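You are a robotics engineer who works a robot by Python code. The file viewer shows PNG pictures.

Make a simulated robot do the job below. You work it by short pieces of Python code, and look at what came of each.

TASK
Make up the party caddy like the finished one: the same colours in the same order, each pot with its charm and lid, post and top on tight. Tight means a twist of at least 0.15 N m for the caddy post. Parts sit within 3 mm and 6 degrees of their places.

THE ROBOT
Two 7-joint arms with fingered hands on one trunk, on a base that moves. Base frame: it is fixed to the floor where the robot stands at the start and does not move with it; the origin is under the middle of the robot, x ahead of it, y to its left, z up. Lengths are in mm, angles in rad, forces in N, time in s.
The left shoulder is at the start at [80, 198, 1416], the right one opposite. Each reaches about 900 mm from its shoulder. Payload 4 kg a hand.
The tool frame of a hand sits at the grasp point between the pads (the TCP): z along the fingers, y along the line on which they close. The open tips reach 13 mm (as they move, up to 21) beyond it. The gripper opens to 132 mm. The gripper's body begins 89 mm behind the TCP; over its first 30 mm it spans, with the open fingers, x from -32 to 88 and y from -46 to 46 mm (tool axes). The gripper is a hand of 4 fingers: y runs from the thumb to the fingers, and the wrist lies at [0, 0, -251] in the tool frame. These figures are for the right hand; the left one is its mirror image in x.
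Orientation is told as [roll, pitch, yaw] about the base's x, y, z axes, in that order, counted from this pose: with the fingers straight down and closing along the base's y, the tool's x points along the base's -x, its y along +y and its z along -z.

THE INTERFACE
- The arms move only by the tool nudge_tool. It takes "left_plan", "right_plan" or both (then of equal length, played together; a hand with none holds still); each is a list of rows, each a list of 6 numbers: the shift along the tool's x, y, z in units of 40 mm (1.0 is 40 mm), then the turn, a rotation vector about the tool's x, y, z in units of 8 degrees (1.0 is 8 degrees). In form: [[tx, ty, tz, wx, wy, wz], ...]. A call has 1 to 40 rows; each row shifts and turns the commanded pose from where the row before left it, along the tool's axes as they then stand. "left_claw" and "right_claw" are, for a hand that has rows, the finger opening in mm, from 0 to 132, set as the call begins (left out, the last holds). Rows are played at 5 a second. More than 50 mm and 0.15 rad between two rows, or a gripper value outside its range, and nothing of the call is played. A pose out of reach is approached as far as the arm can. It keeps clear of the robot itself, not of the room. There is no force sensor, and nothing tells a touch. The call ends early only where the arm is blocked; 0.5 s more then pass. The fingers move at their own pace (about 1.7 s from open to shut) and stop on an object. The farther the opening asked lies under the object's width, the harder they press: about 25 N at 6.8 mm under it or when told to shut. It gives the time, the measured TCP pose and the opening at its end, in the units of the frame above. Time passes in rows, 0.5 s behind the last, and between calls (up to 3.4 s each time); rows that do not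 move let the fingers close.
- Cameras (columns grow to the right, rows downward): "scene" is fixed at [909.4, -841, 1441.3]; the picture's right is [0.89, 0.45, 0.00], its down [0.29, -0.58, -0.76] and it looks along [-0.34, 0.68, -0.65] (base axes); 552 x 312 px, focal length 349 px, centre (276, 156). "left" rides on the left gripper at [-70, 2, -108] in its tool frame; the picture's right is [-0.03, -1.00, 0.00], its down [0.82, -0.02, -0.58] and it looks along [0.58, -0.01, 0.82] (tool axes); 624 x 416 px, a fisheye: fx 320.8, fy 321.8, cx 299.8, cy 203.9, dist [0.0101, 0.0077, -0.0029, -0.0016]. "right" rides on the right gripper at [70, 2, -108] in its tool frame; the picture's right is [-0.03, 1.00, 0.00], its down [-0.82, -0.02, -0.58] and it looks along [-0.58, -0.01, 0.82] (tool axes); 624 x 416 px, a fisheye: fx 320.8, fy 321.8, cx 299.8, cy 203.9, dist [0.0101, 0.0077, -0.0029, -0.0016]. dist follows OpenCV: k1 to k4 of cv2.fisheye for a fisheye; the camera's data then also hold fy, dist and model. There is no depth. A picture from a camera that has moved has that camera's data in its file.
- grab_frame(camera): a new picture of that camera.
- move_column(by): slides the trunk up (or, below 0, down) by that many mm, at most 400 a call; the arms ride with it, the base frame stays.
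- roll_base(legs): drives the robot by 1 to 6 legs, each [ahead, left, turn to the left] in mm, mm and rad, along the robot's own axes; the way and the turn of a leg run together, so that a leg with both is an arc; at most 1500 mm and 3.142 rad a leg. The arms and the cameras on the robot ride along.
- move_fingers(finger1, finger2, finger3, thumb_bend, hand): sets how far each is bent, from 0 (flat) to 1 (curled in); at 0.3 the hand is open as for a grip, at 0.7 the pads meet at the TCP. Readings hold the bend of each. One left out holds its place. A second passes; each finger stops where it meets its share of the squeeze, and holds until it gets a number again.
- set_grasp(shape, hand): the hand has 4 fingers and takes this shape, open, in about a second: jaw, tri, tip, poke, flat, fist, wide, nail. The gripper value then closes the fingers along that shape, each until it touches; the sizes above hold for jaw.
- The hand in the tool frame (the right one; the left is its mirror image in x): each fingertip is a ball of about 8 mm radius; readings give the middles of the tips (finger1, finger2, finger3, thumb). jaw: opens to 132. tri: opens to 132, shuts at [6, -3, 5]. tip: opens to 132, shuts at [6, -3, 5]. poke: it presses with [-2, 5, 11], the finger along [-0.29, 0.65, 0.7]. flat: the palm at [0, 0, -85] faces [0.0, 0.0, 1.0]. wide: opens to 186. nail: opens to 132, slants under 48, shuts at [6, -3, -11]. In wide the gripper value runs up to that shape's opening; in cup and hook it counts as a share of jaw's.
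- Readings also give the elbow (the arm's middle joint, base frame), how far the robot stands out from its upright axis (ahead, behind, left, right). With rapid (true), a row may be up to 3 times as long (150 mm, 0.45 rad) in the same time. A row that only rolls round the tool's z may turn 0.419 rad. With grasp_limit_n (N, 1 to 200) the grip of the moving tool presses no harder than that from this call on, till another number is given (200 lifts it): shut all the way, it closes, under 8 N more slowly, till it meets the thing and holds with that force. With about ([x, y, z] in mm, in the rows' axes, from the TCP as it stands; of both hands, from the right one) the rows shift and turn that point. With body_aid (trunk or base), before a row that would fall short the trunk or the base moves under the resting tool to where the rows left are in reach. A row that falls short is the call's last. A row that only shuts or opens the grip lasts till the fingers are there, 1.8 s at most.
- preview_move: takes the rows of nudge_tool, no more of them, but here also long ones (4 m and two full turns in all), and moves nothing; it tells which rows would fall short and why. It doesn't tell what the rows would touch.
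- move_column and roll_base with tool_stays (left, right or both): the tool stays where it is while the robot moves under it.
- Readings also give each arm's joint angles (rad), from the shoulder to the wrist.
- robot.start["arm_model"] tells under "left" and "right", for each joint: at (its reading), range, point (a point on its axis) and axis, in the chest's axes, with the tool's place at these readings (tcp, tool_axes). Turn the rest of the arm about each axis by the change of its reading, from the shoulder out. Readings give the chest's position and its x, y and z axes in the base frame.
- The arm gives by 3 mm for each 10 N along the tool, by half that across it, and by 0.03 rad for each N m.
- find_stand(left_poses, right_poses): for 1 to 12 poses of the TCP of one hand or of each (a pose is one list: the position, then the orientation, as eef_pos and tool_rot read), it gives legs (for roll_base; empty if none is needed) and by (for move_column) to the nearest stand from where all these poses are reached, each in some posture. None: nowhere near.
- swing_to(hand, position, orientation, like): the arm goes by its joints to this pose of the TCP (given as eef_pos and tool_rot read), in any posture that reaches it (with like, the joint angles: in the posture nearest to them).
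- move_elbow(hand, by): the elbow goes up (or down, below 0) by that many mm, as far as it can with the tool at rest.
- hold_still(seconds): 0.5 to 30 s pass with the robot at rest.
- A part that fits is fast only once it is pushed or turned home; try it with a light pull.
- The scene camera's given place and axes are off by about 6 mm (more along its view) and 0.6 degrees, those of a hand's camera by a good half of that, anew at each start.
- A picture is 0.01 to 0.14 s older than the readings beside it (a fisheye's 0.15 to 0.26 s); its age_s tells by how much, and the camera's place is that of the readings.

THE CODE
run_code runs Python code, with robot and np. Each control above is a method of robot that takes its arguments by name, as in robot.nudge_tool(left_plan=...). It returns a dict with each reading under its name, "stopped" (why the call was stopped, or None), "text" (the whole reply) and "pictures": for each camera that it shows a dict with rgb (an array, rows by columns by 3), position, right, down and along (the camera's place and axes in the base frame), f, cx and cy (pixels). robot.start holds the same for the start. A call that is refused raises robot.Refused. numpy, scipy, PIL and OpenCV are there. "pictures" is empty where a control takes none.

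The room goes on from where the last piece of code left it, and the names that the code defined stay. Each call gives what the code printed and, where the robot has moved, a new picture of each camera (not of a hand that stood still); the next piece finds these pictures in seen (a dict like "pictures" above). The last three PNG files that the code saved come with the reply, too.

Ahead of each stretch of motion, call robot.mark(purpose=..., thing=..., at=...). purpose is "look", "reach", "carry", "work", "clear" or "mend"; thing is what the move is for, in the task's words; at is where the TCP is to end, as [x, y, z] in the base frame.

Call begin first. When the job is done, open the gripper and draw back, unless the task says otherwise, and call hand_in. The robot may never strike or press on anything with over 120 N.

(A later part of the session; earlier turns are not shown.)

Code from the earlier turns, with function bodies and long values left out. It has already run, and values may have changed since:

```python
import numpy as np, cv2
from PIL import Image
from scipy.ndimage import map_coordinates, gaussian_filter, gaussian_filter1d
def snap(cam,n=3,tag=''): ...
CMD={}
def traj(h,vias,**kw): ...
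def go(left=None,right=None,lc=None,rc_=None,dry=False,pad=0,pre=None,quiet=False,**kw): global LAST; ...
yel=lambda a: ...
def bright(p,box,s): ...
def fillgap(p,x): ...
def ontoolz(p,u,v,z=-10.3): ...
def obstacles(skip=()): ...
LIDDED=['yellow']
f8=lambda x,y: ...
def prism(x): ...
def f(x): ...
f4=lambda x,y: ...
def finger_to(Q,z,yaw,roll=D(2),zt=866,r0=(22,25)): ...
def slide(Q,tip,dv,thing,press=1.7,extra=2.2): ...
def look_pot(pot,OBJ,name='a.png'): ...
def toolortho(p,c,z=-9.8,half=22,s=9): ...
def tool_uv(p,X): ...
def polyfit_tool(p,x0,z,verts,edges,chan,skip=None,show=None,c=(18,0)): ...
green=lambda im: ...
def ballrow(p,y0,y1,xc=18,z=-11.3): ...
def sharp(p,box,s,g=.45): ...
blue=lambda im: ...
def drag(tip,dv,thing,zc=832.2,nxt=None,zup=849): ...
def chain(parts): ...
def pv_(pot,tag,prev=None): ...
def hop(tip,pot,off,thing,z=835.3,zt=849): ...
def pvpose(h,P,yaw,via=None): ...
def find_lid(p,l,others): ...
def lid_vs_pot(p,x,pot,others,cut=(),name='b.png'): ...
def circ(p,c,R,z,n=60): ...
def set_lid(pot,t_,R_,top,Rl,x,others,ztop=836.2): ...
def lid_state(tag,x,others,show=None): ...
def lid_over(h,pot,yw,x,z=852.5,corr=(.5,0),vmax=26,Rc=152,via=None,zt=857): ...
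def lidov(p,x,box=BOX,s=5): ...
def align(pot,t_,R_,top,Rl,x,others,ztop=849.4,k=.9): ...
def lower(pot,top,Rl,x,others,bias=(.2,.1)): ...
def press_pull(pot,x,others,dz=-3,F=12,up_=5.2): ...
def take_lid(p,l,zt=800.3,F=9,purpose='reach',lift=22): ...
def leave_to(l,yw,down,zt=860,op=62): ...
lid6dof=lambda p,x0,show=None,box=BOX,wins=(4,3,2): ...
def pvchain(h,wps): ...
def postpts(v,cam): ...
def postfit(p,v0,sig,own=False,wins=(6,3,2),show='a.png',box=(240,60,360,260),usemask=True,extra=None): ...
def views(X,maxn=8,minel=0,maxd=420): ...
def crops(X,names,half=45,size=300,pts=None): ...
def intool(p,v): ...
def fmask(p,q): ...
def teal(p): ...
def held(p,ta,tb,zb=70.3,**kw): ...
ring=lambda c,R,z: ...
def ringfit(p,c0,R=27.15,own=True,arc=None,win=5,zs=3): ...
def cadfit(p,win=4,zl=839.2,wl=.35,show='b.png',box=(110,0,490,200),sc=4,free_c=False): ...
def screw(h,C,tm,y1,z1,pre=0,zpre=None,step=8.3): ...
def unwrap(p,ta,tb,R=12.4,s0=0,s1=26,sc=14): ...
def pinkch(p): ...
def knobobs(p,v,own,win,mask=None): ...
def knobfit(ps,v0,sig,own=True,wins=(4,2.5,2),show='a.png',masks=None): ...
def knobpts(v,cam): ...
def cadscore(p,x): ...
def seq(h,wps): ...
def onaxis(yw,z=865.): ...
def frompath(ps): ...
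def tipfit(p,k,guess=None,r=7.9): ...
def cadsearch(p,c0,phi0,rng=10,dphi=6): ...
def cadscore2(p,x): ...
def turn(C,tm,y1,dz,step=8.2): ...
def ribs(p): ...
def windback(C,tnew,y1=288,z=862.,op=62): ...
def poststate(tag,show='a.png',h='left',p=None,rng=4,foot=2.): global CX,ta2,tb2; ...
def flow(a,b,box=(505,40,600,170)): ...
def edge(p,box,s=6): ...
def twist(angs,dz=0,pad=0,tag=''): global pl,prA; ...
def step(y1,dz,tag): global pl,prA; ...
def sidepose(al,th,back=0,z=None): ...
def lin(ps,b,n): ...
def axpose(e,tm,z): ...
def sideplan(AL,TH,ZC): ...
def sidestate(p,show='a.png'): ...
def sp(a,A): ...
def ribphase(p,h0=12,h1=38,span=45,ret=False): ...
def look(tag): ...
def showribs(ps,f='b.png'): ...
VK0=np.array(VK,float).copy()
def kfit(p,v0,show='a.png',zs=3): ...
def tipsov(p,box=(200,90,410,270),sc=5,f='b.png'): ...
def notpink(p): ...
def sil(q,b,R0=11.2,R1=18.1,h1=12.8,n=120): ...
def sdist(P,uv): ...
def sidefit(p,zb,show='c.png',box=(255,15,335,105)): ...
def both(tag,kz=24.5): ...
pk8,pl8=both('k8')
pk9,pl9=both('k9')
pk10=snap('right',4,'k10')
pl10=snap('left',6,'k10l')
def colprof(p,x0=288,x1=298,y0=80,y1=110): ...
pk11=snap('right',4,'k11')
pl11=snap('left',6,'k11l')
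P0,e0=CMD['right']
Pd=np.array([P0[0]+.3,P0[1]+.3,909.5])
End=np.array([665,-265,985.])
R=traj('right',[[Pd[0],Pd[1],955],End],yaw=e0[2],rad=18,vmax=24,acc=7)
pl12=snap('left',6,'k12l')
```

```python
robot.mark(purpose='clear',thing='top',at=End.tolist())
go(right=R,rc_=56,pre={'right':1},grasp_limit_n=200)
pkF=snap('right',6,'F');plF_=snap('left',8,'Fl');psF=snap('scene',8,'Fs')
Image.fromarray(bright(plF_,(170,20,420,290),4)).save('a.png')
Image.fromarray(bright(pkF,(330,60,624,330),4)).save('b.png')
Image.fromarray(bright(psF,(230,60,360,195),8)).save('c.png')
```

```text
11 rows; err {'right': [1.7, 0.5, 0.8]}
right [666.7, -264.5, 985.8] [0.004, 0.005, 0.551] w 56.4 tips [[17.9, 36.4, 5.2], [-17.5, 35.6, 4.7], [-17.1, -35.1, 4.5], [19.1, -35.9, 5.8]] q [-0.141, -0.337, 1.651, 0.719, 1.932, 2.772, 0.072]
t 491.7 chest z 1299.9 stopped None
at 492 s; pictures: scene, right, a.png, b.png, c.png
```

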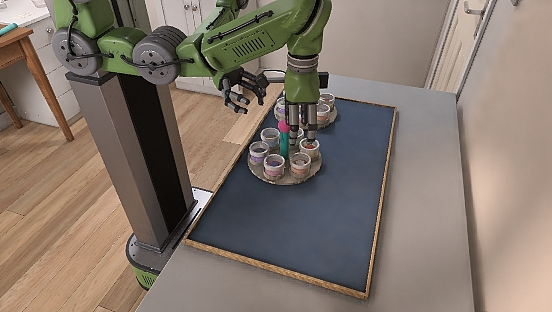

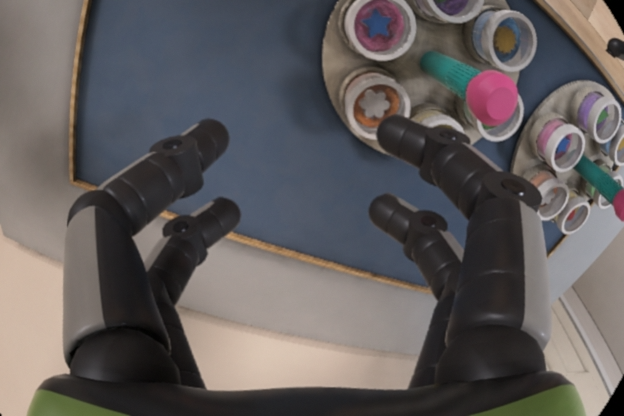

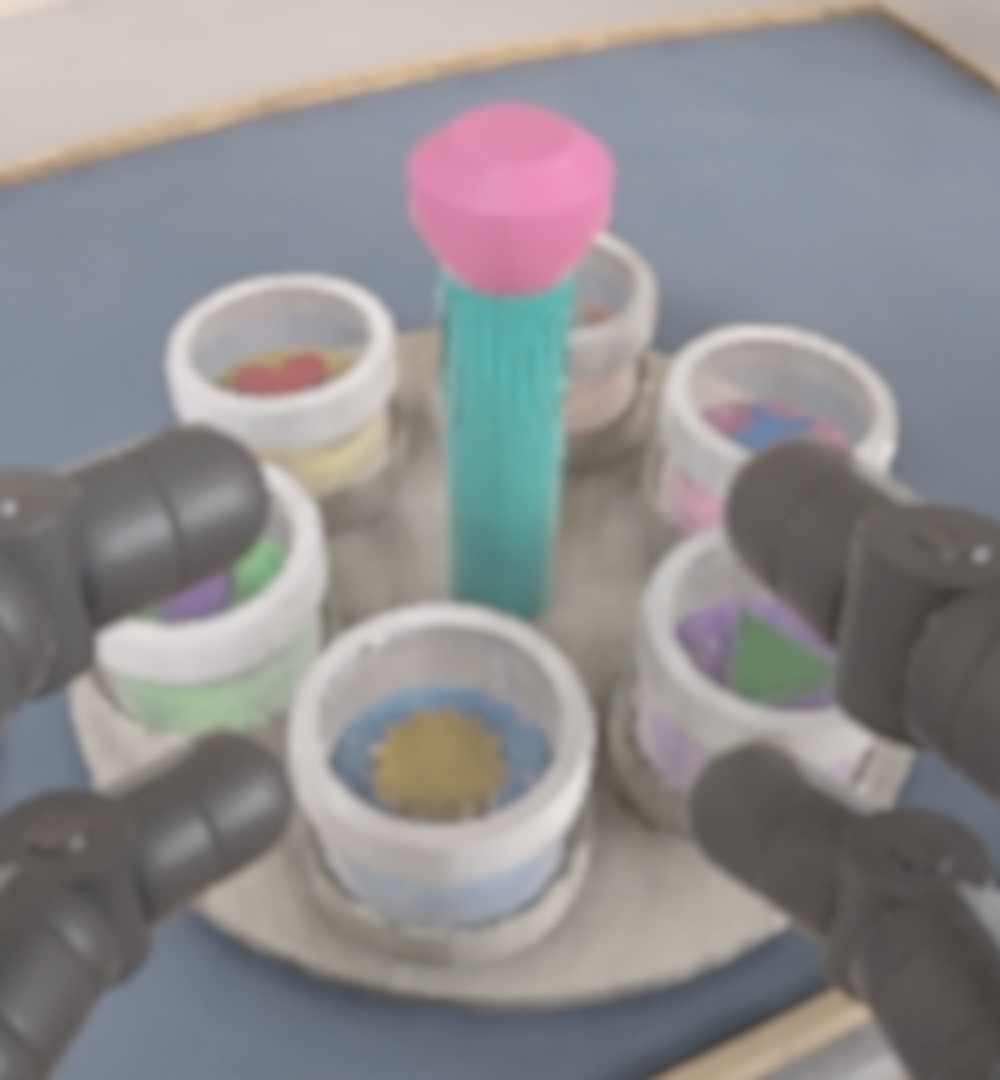

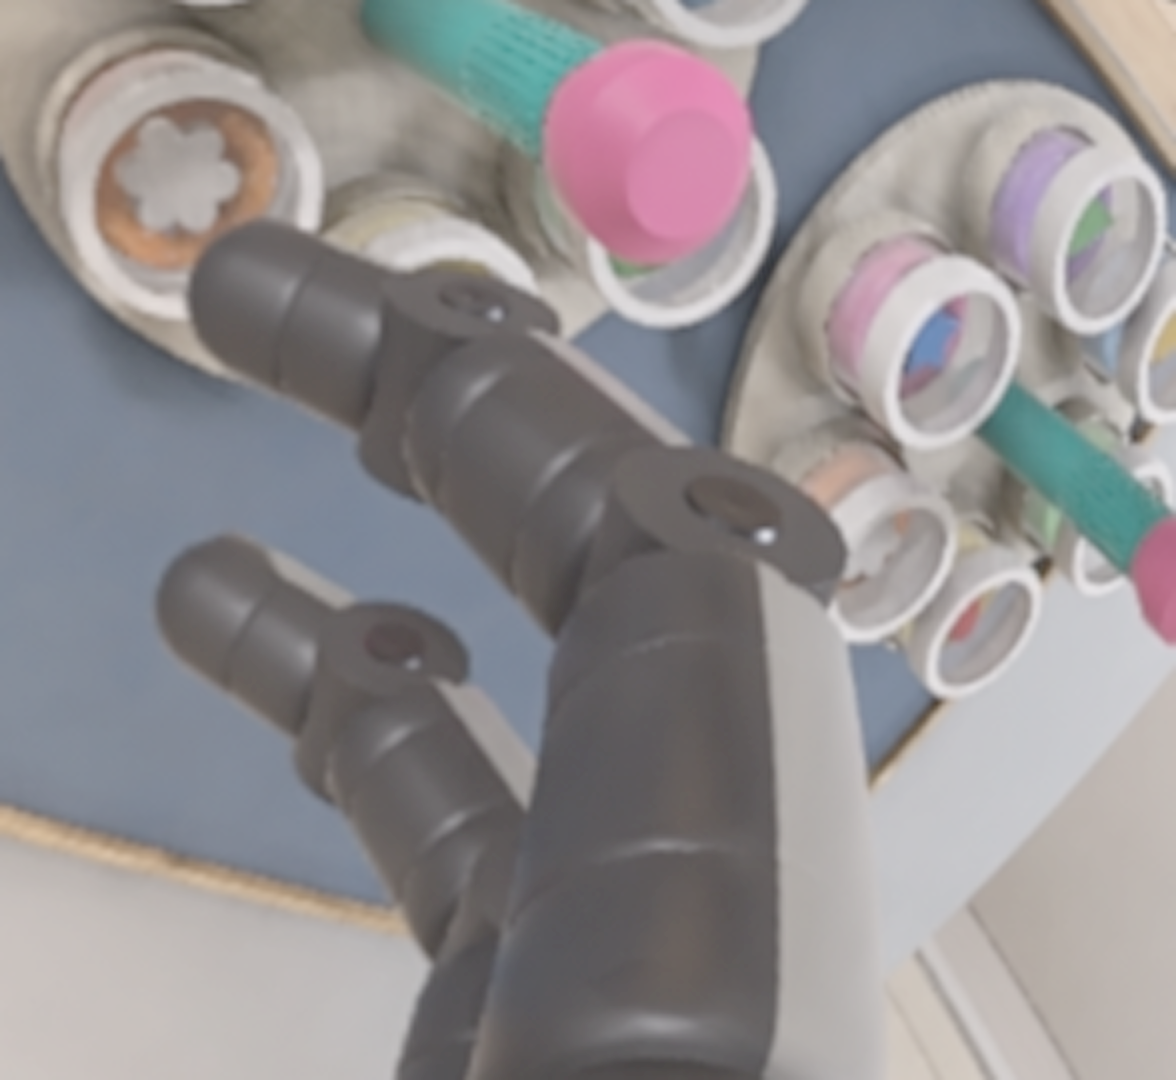

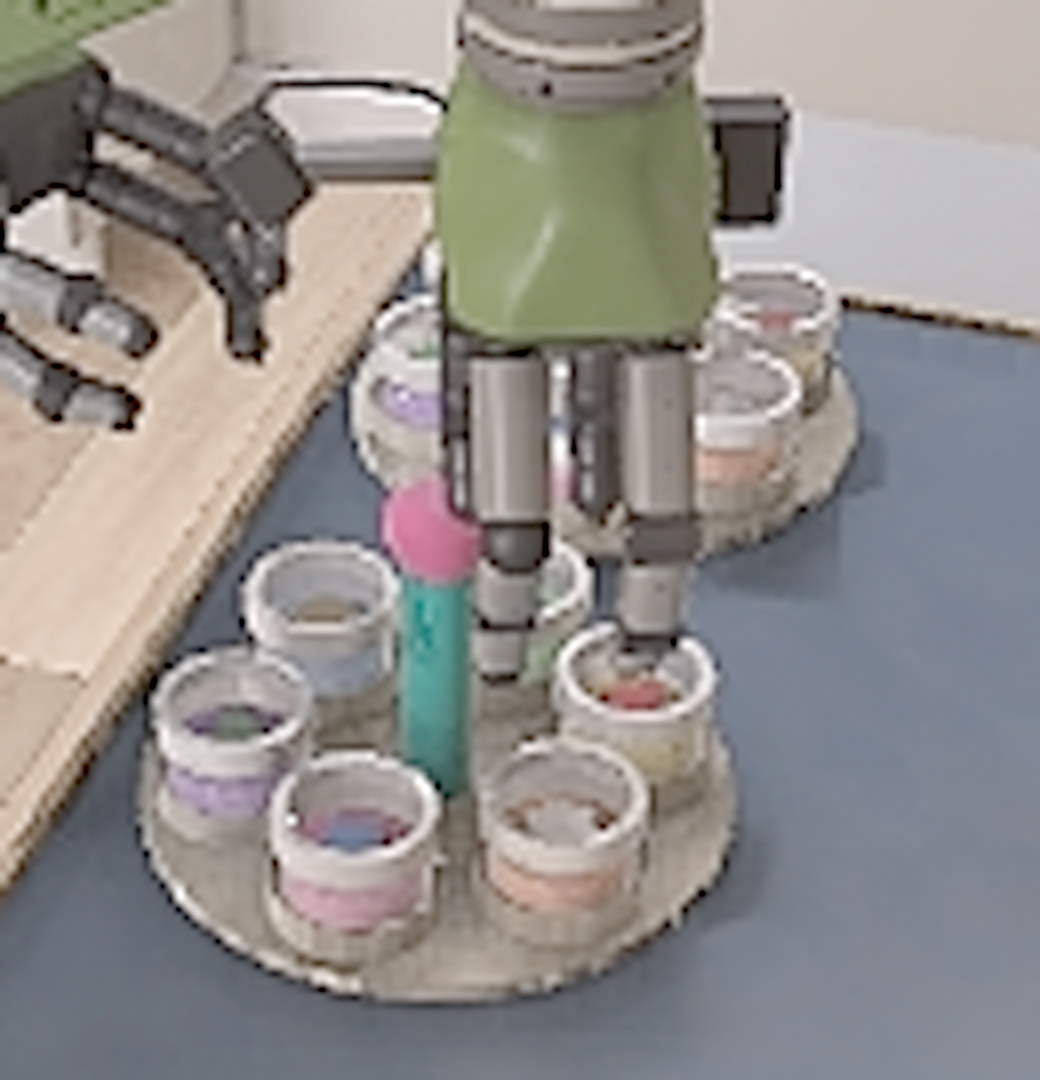

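```python
for p,f,box,sc in((plF_,'a.png',(170,20,420,290),4),(pkF,'b.png',(310,0,560,170),5)):
    p['_cx']=np.array([10,4.4,0,-3.5]);x=cadfit(p,show=f,box=box,sc=sc);p['_cx']=x
vkF=knobfit([pkF,plF_],np.r_[587.2,-163.7,890,VK0[3:]],[4,4,4]+[.02]*7,own=False,show='c.png')
vp=postfit(pkF,[587.3,-163.6,890,0,0,12.6,95.1],[3,3,.7,.2,.2,.05,.05],box=(410,40,530,130),show=None,wins=(5,3,2))
print(LIDDED)
```

```text
caddy seen at [ 589.3 -166. ] dz -1.7 turn -5.0 n [14, 65, 37, 10, 37, 21, 37, 6]
caddy seen at [ 587.8 -166.5] dz 0.5 turn -5.1 n [56, 42, 29, 34, 15, 38, 14]
knob [ 587.2 -165.3  889.6   11.4   18.    10.9   21.7   27.7   18.1   12.8] n [143, 142] res 0.16
post top [ 587. -165.  890.] bottom [ 587.1 -165.2  794.9] R 12.49 L 95.1 n [21 21 17  0 14] res 0.36
['yellow', 'green', 'pink', 'orange', 'blue', 'purple']
at 492 s; pictures: a.png, b.png, c.png
```

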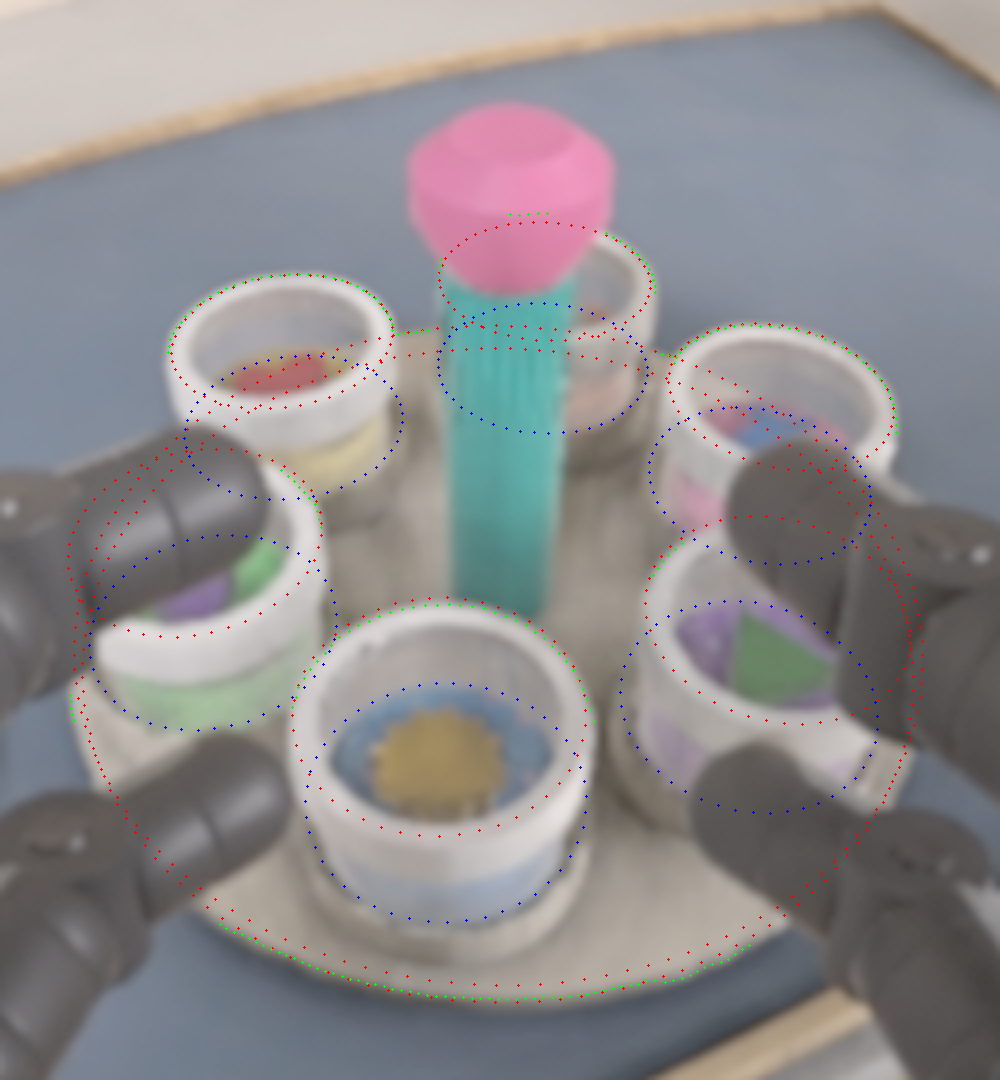

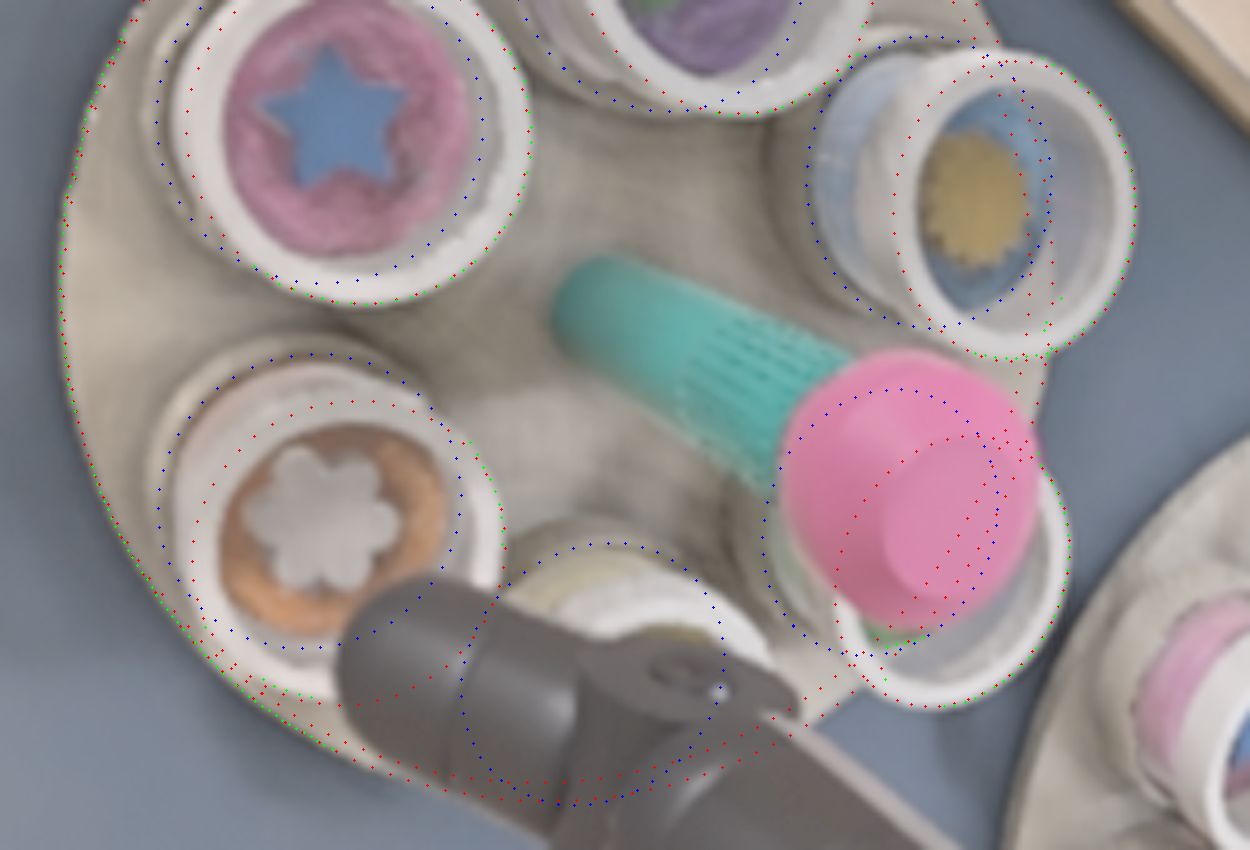

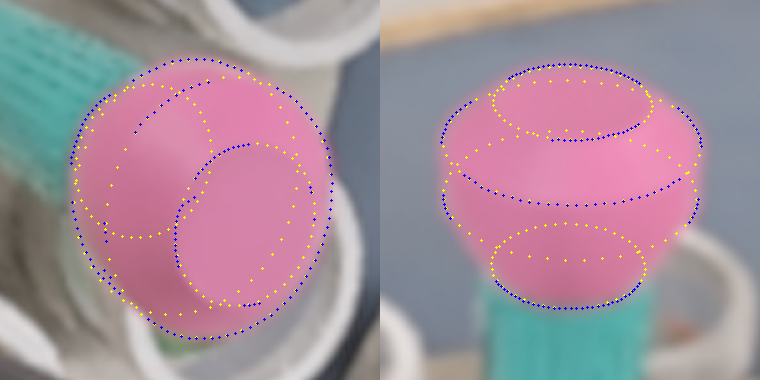

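Request:
hand_in()

```text
Handed in.
```

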